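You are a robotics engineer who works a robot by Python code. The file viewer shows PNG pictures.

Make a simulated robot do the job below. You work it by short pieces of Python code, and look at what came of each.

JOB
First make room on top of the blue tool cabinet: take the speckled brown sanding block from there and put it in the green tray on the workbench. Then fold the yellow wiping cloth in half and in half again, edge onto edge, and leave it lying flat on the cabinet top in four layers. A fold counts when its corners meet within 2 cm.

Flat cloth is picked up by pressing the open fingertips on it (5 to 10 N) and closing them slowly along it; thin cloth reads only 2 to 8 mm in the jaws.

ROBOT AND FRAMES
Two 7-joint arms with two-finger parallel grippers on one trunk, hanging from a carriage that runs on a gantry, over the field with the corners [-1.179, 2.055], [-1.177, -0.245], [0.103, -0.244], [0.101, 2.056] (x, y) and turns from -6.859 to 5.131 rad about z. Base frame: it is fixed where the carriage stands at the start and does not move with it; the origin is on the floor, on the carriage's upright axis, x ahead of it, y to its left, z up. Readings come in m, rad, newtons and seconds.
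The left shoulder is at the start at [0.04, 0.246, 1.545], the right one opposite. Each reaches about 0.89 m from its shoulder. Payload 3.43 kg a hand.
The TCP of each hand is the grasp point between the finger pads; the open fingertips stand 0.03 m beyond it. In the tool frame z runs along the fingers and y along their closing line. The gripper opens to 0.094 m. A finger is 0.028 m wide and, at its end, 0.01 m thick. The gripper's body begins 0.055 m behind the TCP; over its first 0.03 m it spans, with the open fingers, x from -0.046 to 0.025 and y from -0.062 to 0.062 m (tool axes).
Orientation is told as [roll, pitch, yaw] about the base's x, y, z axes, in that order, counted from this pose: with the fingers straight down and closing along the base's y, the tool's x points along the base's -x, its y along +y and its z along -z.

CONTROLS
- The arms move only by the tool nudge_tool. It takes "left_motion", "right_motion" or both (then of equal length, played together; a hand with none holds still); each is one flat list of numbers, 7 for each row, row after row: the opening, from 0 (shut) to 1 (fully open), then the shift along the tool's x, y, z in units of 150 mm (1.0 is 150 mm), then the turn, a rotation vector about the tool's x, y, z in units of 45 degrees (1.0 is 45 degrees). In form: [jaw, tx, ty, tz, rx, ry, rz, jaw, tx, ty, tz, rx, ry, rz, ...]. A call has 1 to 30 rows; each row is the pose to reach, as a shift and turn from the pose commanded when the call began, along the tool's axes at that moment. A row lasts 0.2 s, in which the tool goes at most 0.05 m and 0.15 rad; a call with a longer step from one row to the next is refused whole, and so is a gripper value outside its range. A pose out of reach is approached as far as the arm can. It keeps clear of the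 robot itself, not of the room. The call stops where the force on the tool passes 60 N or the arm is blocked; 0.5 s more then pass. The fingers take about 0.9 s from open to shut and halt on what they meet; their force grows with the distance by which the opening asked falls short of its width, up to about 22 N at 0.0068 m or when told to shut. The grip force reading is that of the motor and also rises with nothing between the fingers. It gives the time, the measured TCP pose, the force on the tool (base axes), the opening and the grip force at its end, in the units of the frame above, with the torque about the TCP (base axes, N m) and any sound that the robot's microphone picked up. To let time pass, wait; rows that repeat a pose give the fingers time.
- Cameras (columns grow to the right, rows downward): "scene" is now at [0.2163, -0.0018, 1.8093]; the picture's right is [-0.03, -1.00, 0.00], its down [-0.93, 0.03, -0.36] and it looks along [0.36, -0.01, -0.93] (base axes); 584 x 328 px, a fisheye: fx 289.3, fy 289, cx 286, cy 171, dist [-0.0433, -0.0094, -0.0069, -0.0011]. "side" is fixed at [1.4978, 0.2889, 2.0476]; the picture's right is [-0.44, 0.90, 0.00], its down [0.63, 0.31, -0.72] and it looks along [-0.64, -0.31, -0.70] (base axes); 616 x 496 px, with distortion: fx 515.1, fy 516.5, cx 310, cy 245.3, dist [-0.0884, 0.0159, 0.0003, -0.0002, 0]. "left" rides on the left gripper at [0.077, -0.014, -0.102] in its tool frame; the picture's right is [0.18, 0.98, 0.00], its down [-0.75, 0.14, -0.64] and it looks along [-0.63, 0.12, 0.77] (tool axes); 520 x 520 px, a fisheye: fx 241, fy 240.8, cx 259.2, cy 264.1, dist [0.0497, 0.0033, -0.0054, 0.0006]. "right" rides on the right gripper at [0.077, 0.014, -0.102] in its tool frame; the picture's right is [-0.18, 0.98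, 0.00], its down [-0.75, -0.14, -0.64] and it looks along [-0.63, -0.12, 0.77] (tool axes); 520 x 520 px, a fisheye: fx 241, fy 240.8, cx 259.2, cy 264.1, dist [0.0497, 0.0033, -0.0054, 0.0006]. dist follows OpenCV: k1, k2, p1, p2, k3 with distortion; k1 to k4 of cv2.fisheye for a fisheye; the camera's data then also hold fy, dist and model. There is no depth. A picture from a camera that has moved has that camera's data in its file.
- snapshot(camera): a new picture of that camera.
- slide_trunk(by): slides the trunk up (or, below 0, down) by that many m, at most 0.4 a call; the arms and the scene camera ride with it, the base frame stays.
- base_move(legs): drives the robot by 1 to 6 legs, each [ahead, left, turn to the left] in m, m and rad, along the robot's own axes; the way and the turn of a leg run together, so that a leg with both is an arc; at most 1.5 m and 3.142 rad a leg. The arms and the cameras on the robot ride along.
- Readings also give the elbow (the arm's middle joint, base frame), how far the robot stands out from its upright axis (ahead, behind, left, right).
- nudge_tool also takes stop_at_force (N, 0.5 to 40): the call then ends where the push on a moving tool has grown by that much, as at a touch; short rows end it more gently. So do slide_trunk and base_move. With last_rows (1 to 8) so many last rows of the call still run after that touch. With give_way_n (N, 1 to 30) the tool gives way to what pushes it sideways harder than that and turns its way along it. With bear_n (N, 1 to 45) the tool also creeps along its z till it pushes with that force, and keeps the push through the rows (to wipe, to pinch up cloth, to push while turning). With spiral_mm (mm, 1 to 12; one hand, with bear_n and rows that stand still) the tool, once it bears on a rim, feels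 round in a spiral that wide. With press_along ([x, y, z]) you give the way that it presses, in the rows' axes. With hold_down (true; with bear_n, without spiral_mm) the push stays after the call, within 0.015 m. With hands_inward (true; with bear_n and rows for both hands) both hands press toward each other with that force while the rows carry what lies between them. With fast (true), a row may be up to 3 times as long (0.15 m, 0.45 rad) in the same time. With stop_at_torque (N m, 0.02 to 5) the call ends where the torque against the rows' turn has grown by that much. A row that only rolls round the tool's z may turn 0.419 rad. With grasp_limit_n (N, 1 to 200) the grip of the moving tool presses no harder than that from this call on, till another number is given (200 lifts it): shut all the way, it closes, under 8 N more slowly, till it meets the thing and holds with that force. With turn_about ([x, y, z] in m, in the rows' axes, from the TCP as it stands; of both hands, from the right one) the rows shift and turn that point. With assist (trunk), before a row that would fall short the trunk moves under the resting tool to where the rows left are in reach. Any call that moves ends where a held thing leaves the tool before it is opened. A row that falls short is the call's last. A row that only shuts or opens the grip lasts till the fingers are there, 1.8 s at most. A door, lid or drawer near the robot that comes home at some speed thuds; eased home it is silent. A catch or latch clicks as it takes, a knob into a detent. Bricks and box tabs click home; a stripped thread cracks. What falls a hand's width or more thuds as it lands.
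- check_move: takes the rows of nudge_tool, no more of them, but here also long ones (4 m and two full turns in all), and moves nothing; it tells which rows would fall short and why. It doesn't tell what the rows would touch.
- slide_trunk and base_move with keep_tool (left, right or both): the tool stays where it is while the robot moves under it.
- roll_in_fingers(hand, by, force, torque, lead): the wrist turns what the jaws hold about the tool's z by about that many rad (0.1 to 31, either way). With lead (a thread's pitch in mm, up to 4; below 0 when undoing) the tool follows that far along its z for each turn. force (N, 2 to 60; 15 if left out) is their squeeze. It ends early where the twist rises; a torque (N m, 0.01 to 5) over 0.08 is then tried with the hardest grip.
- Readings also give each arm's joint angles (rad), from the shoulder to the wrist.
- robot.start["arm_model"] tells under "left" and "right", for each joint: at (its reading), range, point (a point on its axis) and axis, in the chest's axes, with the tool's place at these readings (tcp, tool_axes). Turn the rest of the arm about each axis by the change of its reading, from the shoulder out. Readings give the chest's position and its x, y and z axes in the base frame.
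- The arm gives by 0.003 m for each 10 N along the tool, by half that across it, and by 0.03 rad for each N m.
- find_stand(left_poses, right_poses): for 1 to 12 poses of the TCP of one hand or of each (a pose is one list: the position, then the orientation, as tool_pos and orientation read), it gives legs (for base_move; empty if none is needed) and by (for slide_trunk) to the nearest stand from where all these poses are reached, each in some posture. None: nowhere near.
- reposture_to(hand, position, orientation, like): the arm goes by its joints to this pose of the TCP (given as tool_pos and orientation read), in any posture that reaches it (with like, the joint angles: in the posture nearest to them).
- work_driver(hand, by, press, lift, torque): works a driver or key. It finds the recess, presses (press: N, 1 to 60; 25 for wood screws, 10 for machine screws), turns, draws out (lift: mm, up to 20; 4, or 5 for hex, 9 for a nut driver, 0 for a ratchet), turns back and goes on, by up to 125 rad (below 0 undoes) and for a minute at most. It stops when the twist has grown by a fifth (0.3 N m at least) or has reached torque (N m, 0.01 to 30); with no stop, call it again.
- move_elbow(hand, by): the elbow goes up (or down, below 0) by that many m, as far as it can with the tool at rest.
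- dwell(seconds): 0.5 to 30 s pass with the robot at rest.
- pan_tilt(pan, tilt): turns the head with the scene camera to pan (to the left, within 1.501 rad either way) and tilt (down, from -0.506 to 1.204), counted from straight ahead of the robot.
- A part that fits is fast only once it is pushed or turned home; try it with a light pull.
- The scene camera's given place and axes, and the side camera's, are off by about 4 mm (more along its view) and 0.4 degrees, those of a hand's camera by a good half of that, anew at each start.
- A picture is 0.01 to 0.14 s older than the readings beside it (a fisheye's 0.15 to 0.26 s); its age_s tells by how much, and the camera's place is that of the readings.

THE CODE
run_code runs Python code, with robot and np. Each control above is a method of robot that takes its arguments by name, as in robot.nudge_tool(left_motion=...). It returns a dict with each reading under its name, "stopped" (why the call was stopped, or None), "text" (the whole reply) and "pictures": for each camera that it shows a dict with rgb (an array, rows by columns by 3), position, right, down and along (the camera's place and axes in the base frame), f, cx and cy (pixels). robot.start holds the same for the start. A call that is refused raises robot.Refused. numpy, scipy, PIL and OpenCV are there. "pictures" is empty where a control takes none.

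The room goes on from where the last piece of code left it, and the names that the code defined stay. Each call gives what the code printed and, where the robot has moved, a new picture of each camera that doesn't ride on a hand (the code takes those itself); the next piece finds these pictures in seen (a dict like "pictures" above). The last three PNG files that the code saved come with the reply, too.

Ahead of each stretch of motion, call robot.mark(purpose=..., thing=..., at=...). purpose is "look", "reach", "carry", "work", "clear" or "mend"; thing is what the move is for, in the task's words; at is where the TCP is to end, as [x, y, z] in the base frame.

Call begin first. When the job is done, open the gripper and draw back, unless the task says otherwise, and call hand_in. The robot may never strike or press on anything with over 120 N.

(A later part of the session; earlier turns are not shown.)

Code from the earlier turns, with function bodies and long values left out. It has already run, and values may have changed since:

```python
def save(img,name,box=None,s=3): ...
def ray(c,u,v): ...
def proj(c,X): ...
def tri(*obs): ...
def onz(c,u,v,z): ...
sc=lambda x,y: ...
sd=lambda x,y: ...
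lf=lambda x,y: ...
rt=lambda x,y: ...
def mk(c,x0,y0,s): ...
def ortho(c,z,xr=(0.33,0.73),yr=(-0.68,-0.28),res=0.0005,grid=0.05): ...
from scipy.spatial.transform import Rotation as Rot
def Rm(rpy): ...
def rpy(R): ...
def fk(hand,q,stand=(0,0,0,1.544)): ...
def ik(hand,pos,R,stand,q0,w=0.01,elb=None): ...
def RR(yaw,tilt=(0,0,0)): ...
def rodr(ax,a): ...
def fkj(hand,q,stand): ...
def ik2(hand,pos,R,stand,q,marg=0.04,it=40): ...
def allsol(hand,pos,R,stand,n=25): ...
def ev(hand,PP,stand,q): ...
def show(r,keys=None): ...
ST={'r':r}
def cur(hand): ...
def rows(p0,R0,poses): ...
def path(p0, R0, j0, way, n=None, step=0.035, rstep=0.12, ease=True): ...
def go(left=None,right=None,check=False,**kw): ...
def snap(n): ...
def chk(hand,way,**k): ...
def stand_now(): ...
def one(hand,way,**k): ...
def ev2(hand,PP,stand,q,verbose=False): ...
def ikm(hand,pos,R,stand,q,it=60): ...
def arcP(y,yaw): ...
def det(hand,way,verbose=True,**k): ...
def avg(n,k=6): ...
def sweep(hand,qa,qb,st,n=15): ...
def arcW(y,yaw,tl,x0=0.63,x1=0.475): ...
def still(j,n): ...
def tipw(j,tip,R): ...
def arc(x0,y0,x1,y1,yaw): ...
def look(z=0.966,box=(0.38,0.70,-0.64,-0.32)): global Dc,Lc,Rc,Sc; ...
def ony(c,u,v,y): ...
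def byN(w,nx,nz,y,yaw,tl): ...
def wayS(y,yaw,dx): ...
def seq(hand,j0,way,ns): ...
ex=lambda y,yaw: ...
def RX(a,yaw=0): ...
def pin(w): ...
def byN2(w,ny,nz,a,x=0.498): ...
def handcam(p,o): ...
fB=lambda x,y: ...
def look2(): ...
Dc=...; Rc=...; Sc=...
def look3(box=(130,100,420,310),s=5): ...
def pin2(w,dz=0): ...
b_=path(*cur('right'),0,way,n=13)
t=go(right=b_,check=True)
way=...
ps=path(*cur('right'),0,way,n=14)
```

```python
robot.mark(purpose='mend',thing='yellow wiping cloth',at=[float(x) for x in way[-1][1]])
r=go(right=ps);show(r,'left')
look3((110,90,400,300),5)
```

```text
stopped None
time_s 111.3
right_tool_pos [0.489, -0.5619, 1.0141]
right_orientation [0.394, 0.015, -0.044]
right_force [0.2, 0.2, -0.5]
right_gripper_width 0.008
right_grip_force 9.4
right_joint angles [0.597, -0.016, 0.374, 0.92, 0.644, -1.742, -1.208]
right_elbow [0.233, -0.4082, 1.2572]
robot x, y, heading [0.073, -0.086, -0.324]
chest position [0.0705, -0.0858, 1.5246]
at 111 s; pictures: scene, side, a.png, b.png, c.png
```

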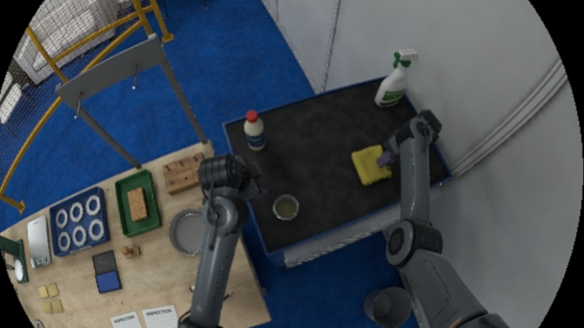

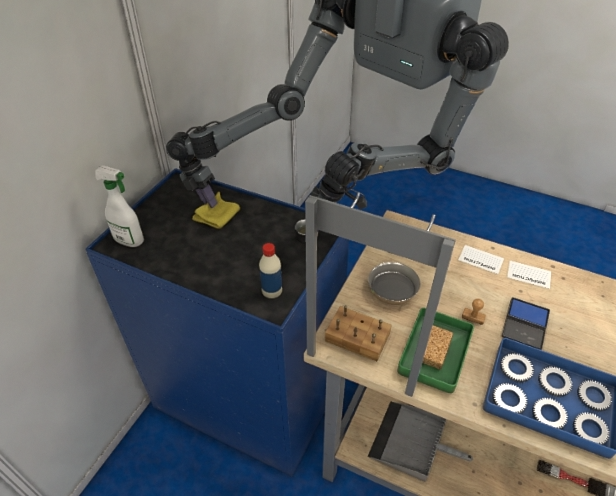

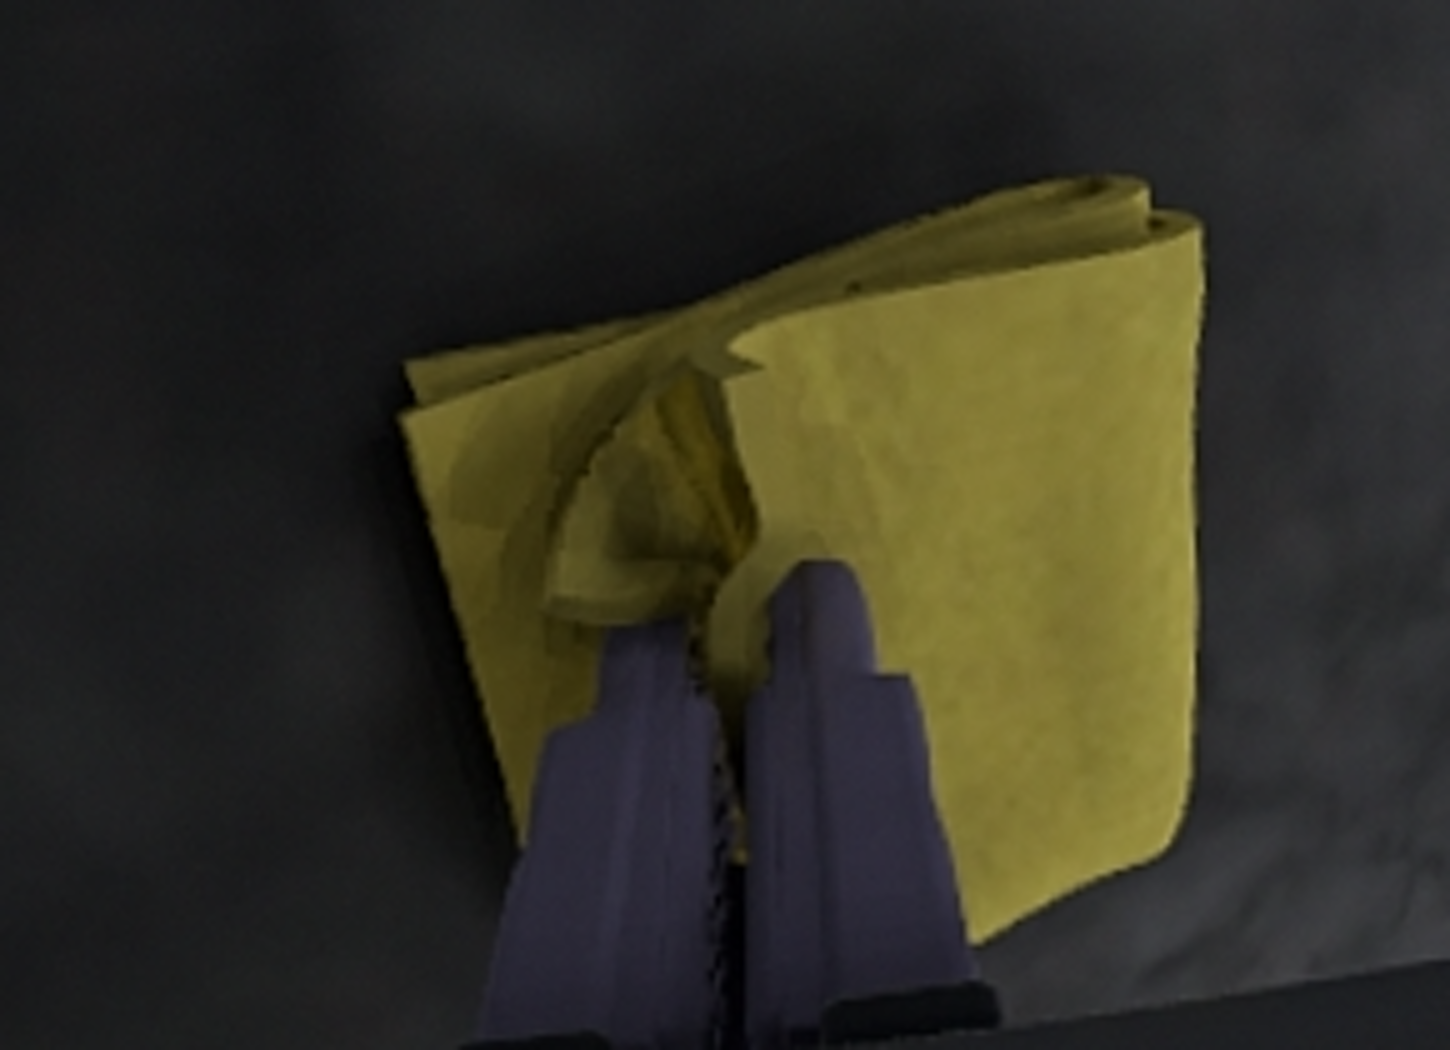

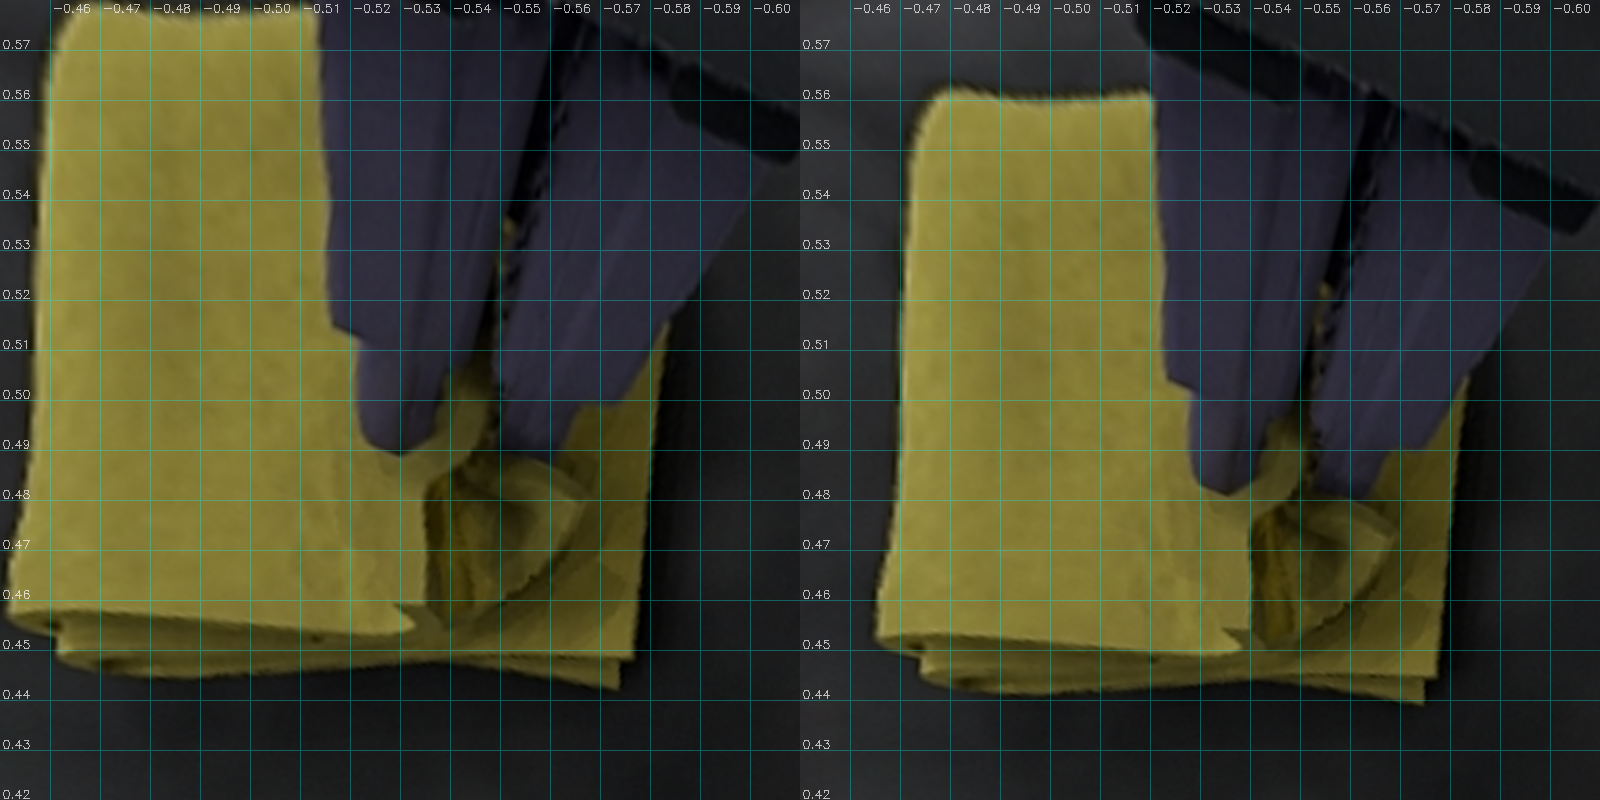

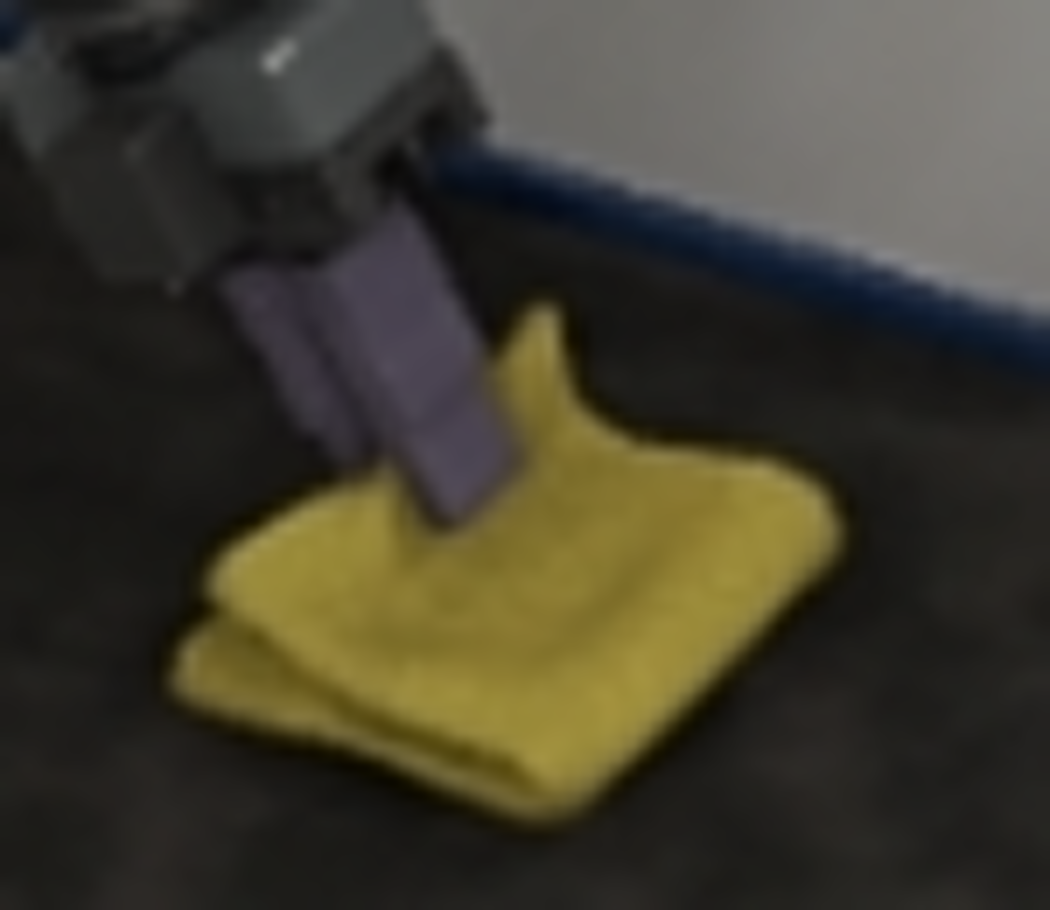

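```python
def byN3(w,ny,nz,a,x=0.489,yaw=-0.05):
    R=RX(a,yaw);return tipw(w,np.array([x,ny,nz])+R[:,1]*w/2,R)
way=[byN3(0.036,-0.567,0.980,0.4),byN3(0.07,-0.590,0.981,0.4),byN3(0.075,-0.607,0.988,0.4),byN3(0.075,-0.612,1.010,0.25),tipw(0.075,[0.485,-0.555,1.025],RX(0,-0.05))]
ps=seq('right',0.008,way,[4,4,3,3,4])
print(go(right=ps,check=True))
robot.mark(purpose='clear',thing='yellow wiping cloth',at=[float(x) for x in way[-1][1]])
r=go(right=ps);show(r,'left')
look3((110,90,400,300),5)
```

```text
every row is in reach
stopped None
time_s 115.4
right_tool_pos [0.4855, -0.5537, 1.0564]
right_orientation [0.005, 0.009, -0.051]
right_force [0.1, 0.0, -0.6]
right_gripper_width 0.0751
right_grip_force 0.0
right_joint angles [0.403, 0.099, -0.105, 1.306, 0.782, -1.766, -0.991]
right_elbow [0.1754, -0.414, 1.2276]
robot x, y, heading [0.0731, -0.086, -0.324]
chest position [0.0705, -0.0859, 1.5246]
at 115 s; pictures: scene, side, a.png, b.png, c.png
```

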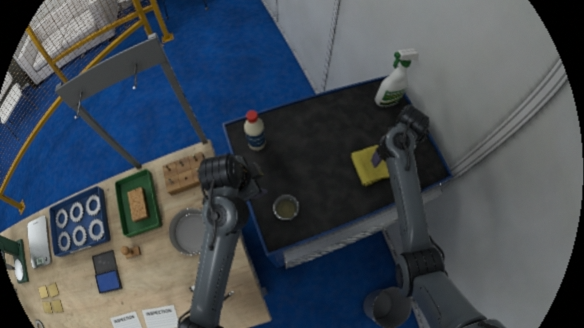

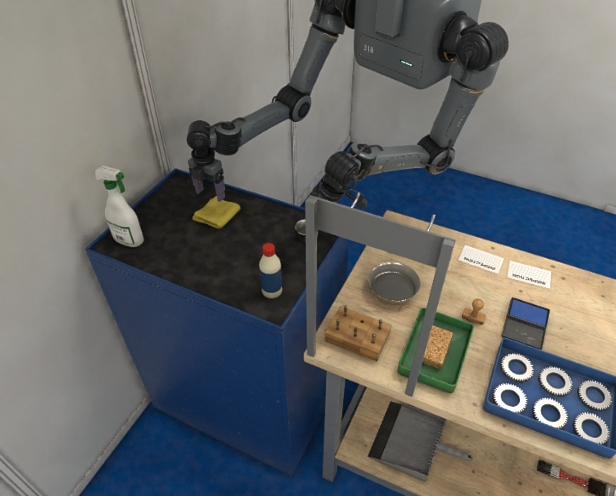

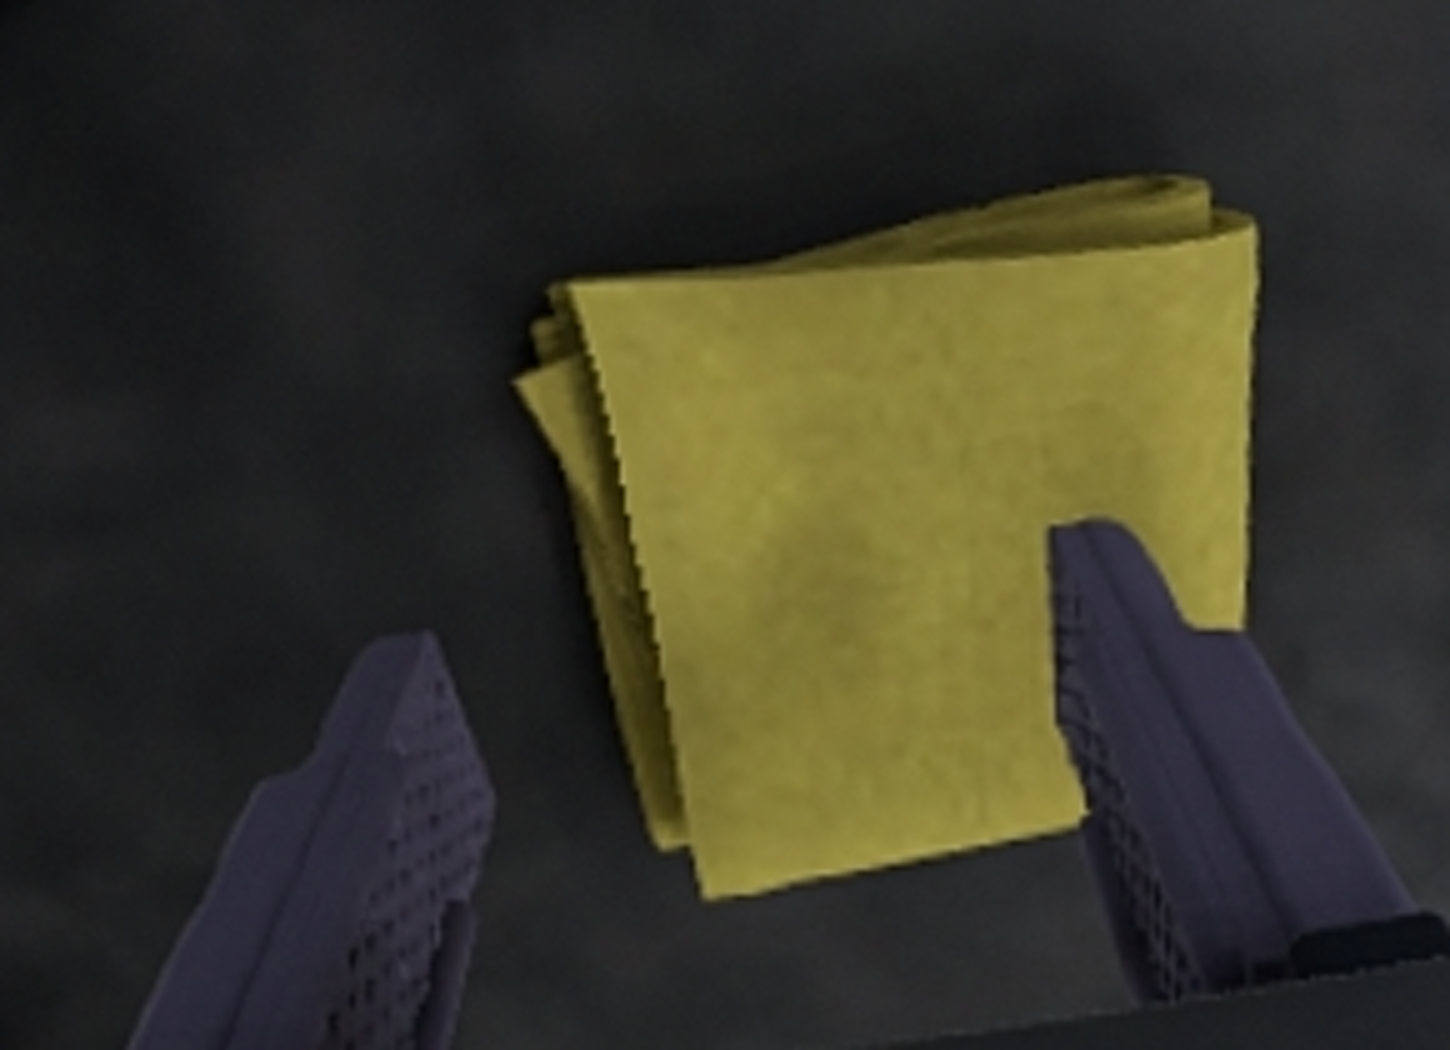

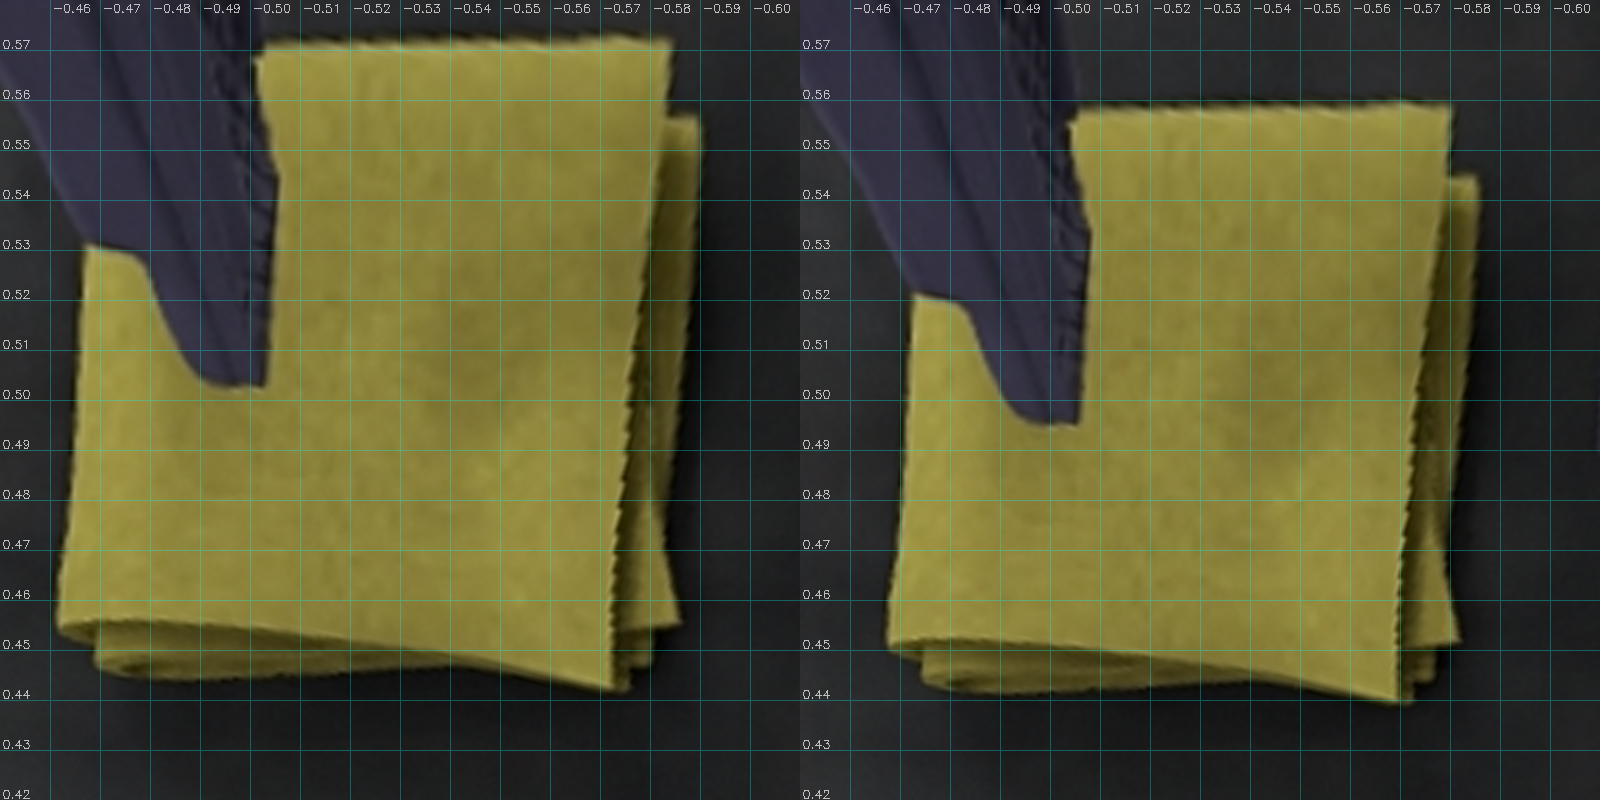

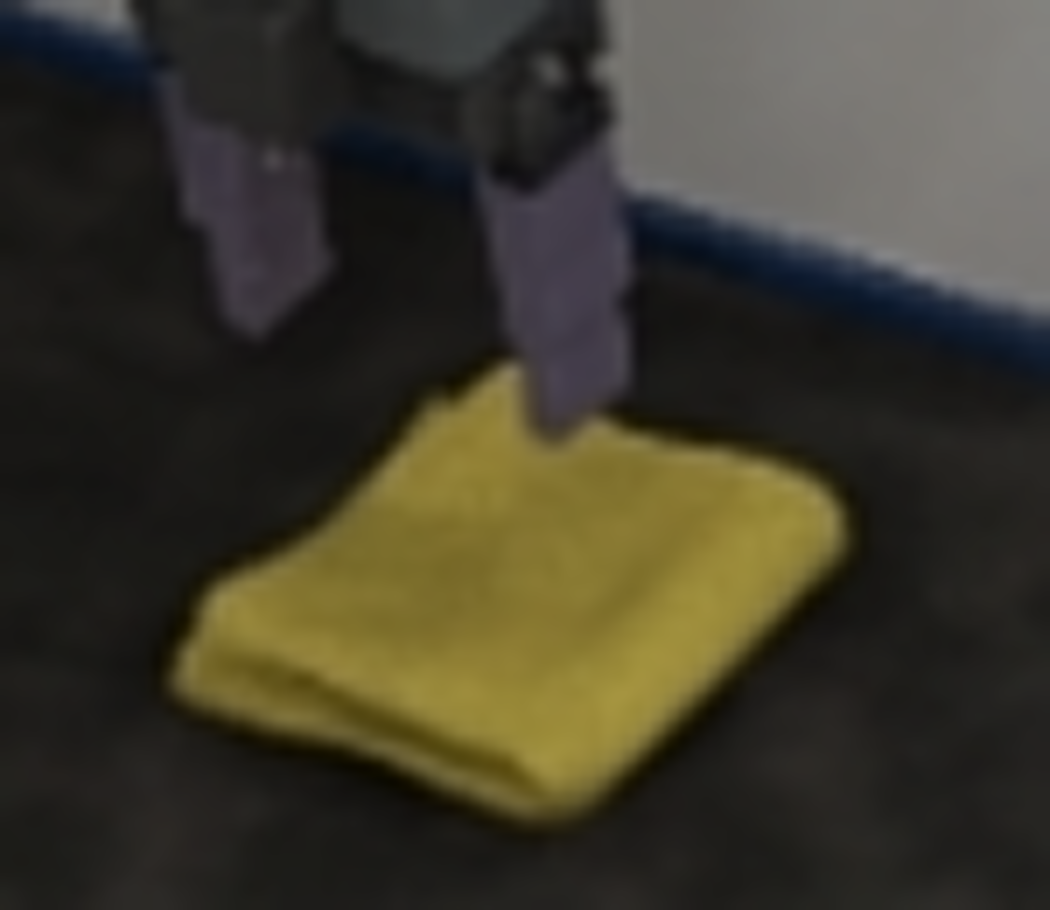

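```python
RcA,DcA,ScA=avg('right'),avg('side',12),avg('scene',12)
save(RcA['rgb'],'a.png',(195,130,255,185),18)
save(DcA['rgb'],'b.png',(200,188,230,210),40)
h=mk(RcA,110,90,5);s=mk(DcA,180,170,14)
print('C4',tri(h(570,283),s(510,362)))
print('C3',tri(h(513,382),s(432,400)))
print('far up',tri(h(705,898),s(205,595)))
print('far low',tri(h(660,850),s(168,680)))
for n,(u,v) in dict(C1=(548,288),C2=(533,322),C3=(513,382),C4=(570,283)).items():
    print(n,[onz(*h(u,v),z) for z in (0.963,0.967,0.972,0.978,0.985)])
for z in (0.963,0.967):
    print(z,proj(DcA,np.array([onz(*h(548,288),z),onz(*h(533,322),z)])))
save(ScA['rgb'],'c.png',(335,130,410,200),14)
```

```text
C4 (array([ 0.44 , -0.569,  0.983]), [0.0014, 0.0014])
C3 (array([ 0.453, -0.584,  0.977]), [0.0013, 0.0013])
far up (array([ 0.548, -0.578,  0.992]), [0.0017, 0.0017])
far low (array([ 0.554, -0.59 ,  0.966]), [0.0014, 0.0014])
C1 [array([ 0.442, -0.575,  0.963]), array([ 0.441, -0.575,  0.967]), array([ 0.441, -0.574,  0.972]), array([ 0.44 , -0.572,  0.978]), array([ 0.438, -0.571,  0.985])]
C2 [array([ 0.447, -0.579,  0.963]), array([ 0.446, -0.579,  0.967]), array([ 0.445, -0.577,  0.972]), array([ 0.444, -0.576,  0.978]), array([ 0.443, -0.575,  0.985])]
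C3 [array([ 0.456, -0.586,  0.963]), array([ 0.455, -0.585,  0.967]), array([ 0.453, -0.584,  0.972]), array([ 0.452, -0.582,  0.978]), array([ 0.45 , -0.58 ,  0.985])]
C4 [array([ 0.442, -0.572,  0.963]), array([ 0.442, -0.571,  0.967]), array([ 0.441, -0.57 ,  0.972]), array([ 0.44 , -0.569,  0.978]), array([ 0.439, -0.568,  0.985])]
0.963 [[215.214 200.193]
 [213.424 200.672]]
0.967 [[215.38  199.202]
 [213.63  199.672]]
at 115 s; pictures: a.png, b.png, c.png
```

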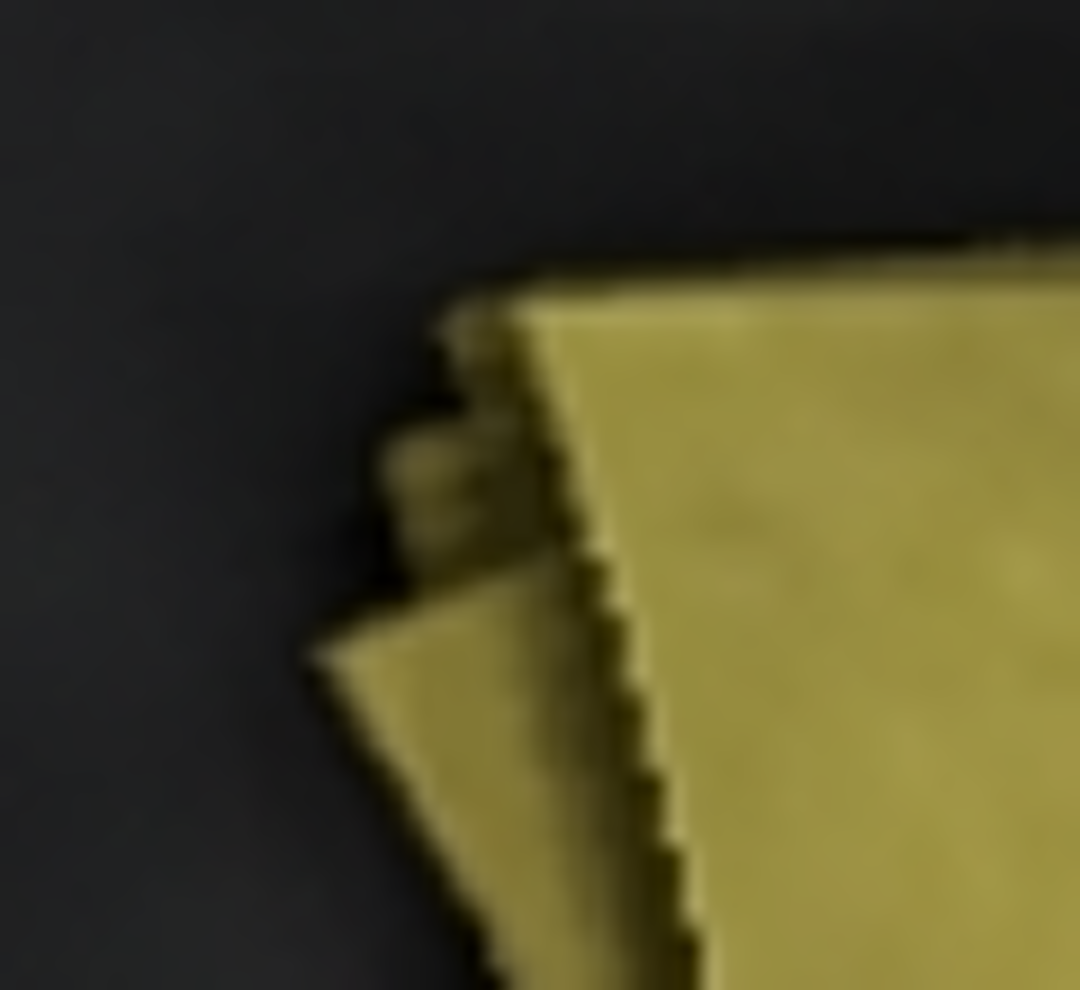

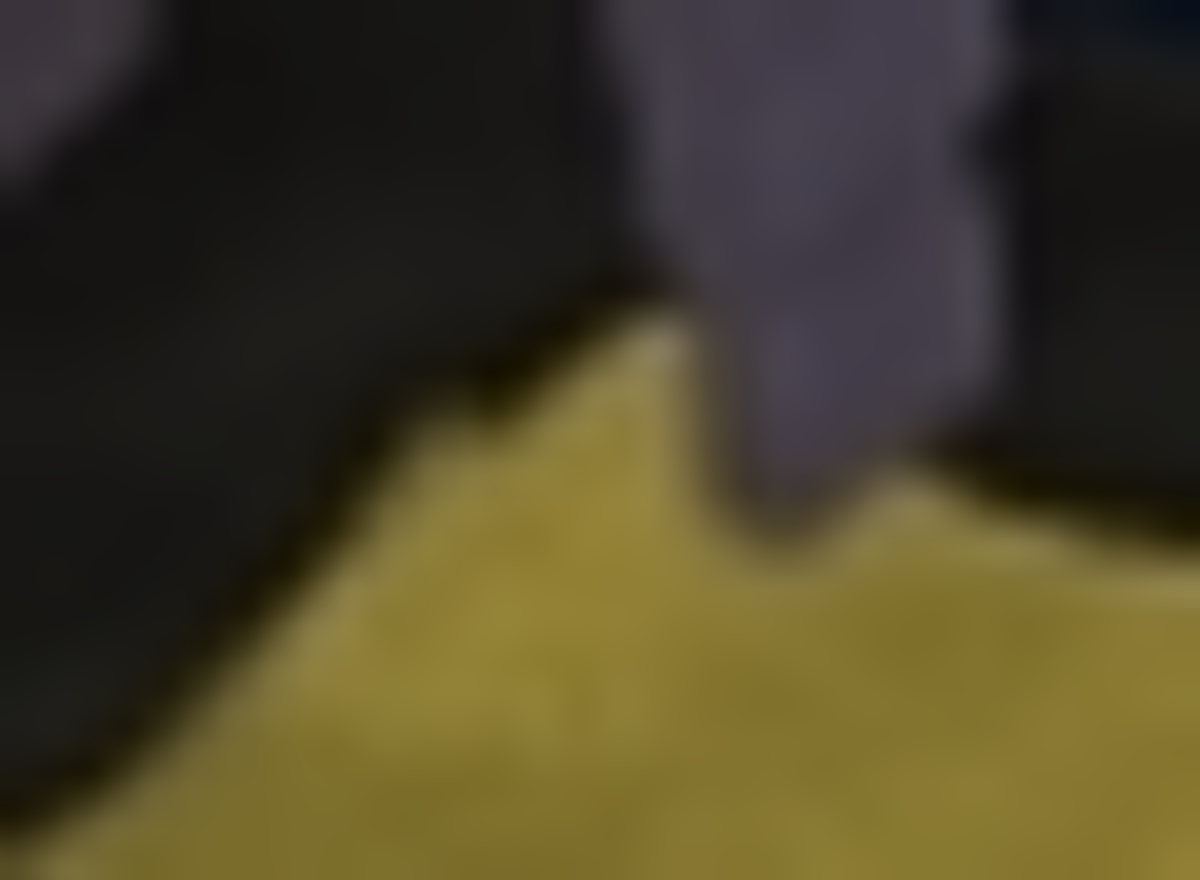

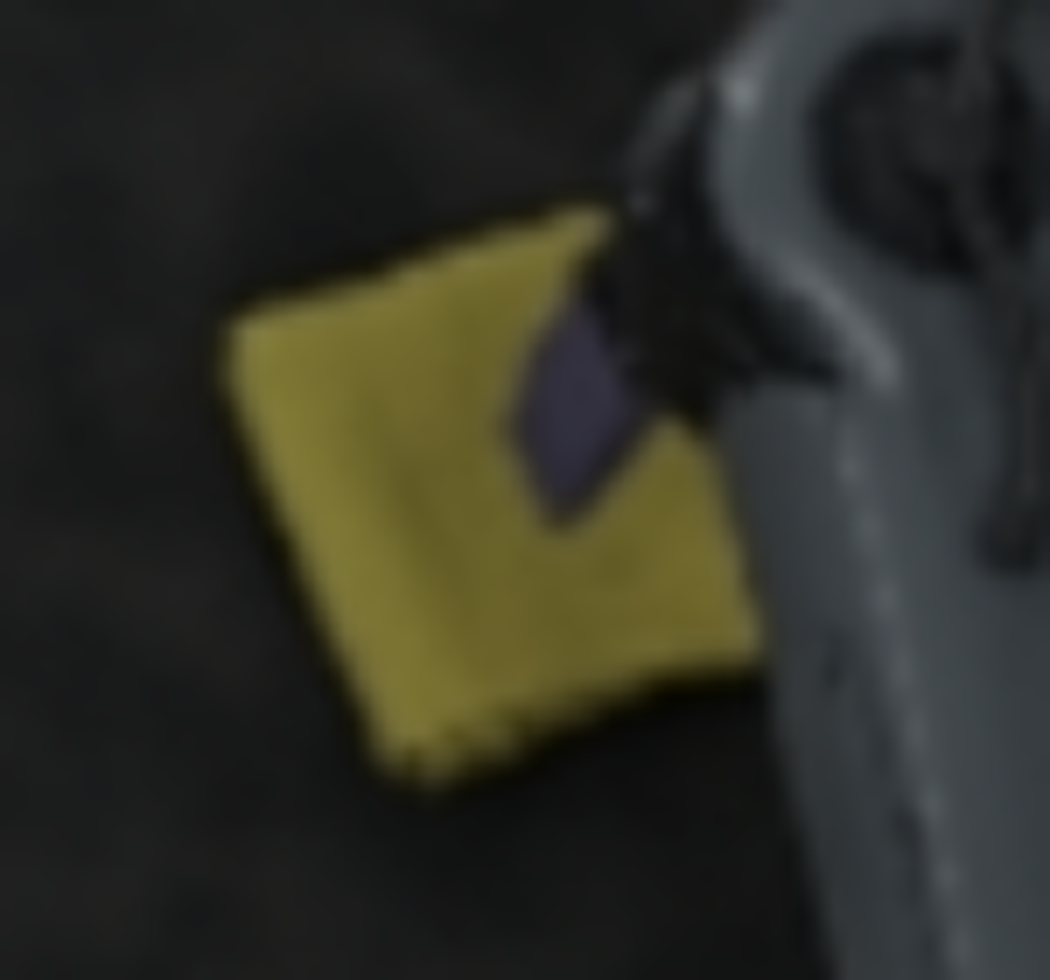

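```python
import types
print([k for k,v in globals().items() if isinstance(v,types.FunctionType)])
p,R=cur('right');w=ST['r']['right_gripper_width']
for sy in (-1,1):
    for sx in (1,-1):
        X=p+R@np.array([sx*0.014,sy*w/2,0.03]);uv=proj(RcA,X[None])[0];print(sy,sx,uv,((uv-[110,90])+.5)*5)
for a in (0.6,0.8):
  for yaw in (0.0,-0.4,-0.75):
    way=[byN3(0.03,-0.595,0.985,a,0.436,yaw),byN3(0.03,-0.555,0.976,a,0.436,yaw),byN3(0.0,-0.56,0.995,a,0.446,yaw)]
    ps=path(p,R,w,way,n=24)
    print(a,yaw,go(right=ps,check=True))
print(robot.start['arm_model']['right'])
```

```text
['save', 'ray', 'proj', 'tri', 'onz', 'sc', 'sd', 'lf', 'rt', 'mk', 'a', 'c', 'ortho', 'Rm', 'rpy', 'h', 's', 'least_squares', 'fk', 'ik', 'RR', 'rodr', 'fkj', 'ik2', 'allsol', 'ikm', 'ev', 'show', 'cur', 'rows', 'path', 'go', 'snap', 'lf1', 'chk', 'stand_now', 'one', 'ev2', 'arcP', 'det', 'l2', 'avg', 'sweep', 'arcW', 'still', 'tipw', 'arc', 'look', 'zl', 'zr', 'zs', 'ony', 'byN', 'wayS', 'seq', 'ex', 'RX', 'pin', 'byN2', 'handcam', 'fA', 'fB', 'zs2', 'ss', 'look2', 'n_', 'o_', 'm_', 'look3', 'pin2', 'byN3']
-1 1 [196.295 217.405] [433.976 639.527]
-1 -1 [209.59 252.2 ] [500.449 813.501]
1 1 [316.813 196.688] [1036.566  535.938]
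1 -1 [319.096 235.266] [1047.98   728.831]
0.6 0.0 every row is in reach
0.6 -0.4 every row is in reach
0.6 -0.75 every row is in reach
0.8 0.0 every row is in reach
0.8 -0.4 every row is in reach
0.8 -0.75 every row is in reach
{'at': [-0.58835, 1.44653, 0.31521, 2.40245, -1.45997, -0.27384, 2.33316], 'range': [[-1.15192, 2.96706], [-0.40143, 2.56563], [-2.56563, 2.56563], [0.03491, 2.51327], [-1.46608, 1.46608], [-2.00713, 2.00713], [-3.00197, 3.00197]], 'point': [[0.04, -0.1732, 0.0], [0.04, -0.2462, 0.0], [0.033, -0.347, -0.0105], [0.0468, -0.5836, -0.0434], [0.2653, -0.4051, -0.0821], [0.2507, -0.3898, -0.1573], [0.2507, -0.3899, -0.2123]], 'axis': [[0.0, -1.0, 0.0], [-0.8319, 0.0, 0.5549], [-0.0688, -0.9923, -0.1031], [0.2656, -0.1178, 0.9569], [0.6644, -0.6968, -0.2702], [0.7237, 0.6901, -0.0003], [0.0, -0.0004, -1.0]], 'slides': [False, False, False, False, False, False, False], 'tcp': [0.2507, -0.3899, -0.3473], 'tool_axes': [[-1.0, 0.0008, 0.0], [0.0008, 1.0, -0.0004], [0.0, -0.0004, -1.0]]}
at 115 s; pictures: scene, side
```

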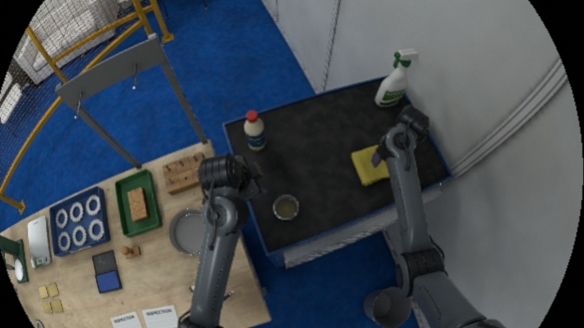

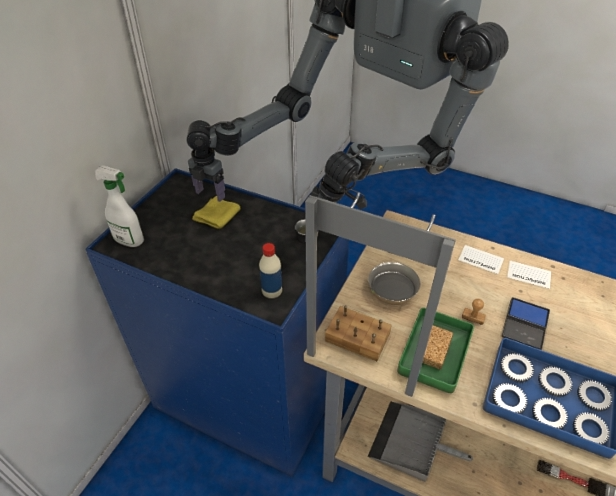

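```python
print([k for k in ST['r'].keys()])
save(DcA['rgb'],'a.png',(0,60,310,460),3)
```

```text
['stopped', 'text', 'time_s', 'left_tool_pos', 'left_orientation', 'left_force', 'left_torque', 'left_gripper_width', 'left_grip_force', 'left_joint angles', 'left_elbow', 'right_tool_pos', 'right_orientation', 'right_force', 'right_torque', 'right_gripper_width', 'right_grip_force', 'right_joint angles', 'right_elbow', "right joints allow a turn about the tool's z of", 'trunk travel left (down, up)', 'robot x, y, heading', 'stands out', 'chest position', 'chest axes', 'head pan, tilt', 'pictures']
at 115 s; pictures: a.png
```

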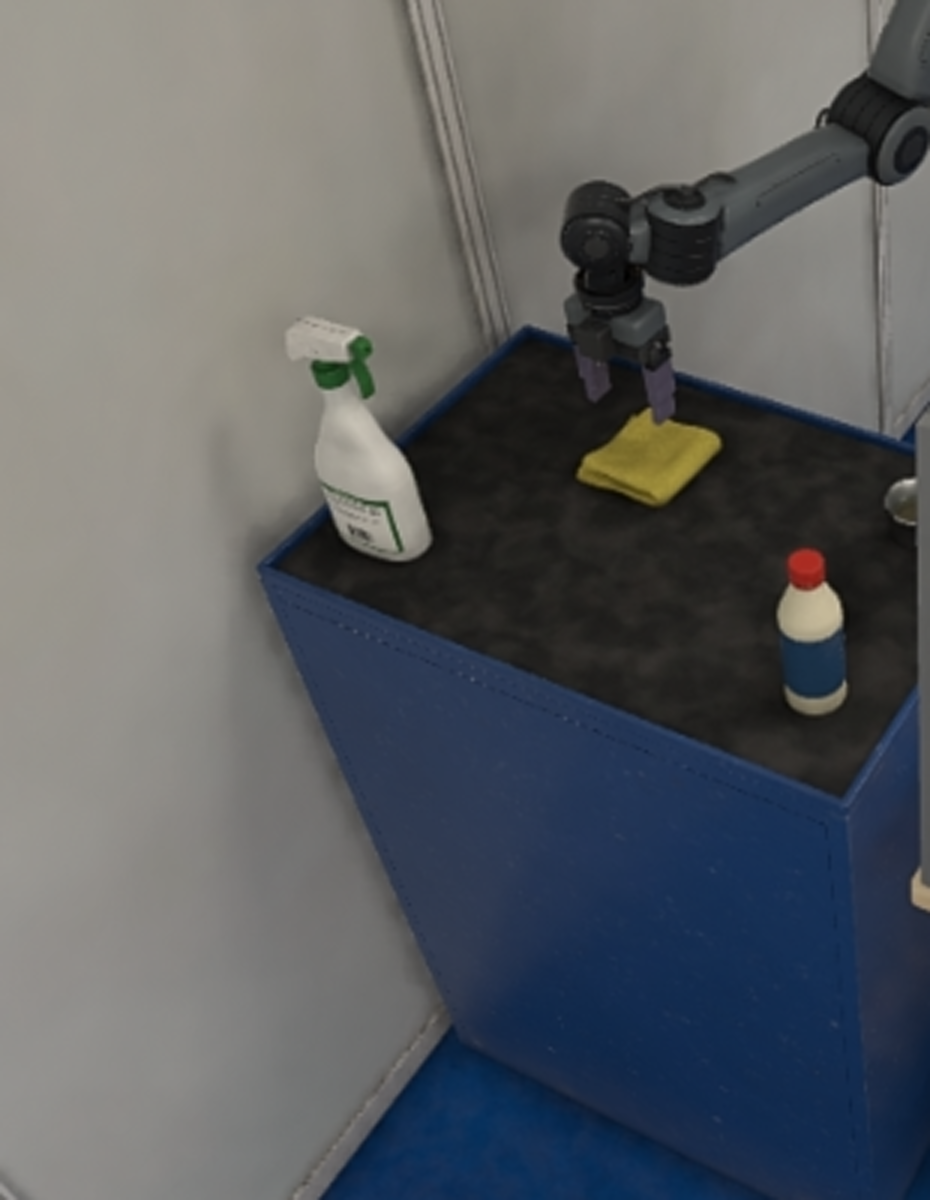

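```python
st=stand_now();q0=np.array(ST['r']['right_joint angles'])
sD=mk(DcA,0,60,3)
print('rim corner near right',onz(*sD(526,326),0.968),'far right',onz(*sD(260,568),0.968))
print('wall foot',onz(*sD(440,1005),0.06),onz(*sD(295,1190),0.06))
for a,yaw in ((0.8,0),(0.75,-0.3),(0.75,-0.5),(0.8,-0.75)):
    q=q0.copy()
    for j,p_,R_ in path(p,R,w,[byN3(0.03,-0.595,0.985,a,0.43,yaw)],n=8):
        q,e,m,pts=ikm('right',p_,R_,st,q,25)
    print(a,yaw,q.round(2),round(e,4));print(pts[3:].round(3))
```

```text
rim corner near right [ 0.359 -0.802  0.968] far right [ 0.812 -0.798  0.968]
wall foot [ 0.801 -0.836  0.06 ] [ 1.111 -0.837  0.06 ]
0.8 0 [ 0.77  0.2   0.68  0.48  0.54 -1.89 -1.42] 0.0
[[ 0.237 -0.492  1.307]
 [ 0.419 -0.674  1.185]
 [ 0.43  -0.742  1.149]
 [ 0.43  -0.703  1.111]]
0.75 -0.3 [ 0.76  0.18  0.63  0.52  0.64 -1.88 -1.18] 0.0
[[ 0.239 -0.484  1.304]
 [ 0.428 -0.664  1.189]
 [ 0.434 -0.735  1.156]
 [ 0.434 -0.697  1.115]]
0.75 -0.5 [ 0.81  0.2   0.63  0.43  0.68 -1.83 -1.02] 0.0
[[ 0.245 -0.493  1.316]
 [ 0.434 -0.666  1.191]
 [ 0.437 -0.735  1.155]
 [ 0.437 -0.698  1.115]]
0.8 -0.75 [ 0.85  0.24  0.73  0.32  0.44 -1.79 -0.58] 0.0
[[ 0.242 -0.51   1.327]
 [ 0.422 -0.681  1.187]
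 [ 0.44  -0.745  1.146]
 [ 0.44  -0.706  1.108]]
at 115 s; pictures: none, as the robot has not moved
```

```python
def RZ(a,yaw): return Rot.from_euler('z',yaw).as_matrix()@RX(a,0)
def byN4(w,c,a=0.75,yaw=-0.1):
    R=RZ(a,yaw);return tipw(w,np.array(c)+R[:,1]*w/2,R)
way=[byN4(0.04,(0.440,-0.596,1.000),0.55),byN4(0.03,(0.433,-0.586,0.980))]
ps=path(*cur('right'),0.075,way,n=11)
print(go(right=ps,check=True))
robot.mark(purpose='reach',thing='top corner of the yellow wiping cloth',at=[float(x) for x in way[-1][1]])
r=go(right=ps);show(r,'left')
RcB=avg('right');DcB=avg('side')
save(RcB['rgb'],'a.png',(150,110,380,300),6)
save(RcB['rgb'],'b.png',(215,165,315,245),13)
save(DcB['rgb'],'c.png',(180,170,255,235),14)
```

```text
every row is in reach
stopped None
time_s 118.0
right_tool_pos [0.433, -0.595, 1.0105]
right_orientation [0.75, -0.002, -0.1]
right_force [-0.6, 0.1, -0.2]
right_gripper_width 0.0299
right_grip_force 0.1
right_joint angles [0.675, 0.108, 0.679, 0.7, 0.62, -1.906, -1.393]
right_elbow [0.2299, -0.4612, 1.2774]
robot x, y, heading [0.0731, -0.086, -0.324]
chest position [0.0705, -0.0858, 1.5246]
at 118 s; pictures: scene, side, a.png, b.png, c.png
```

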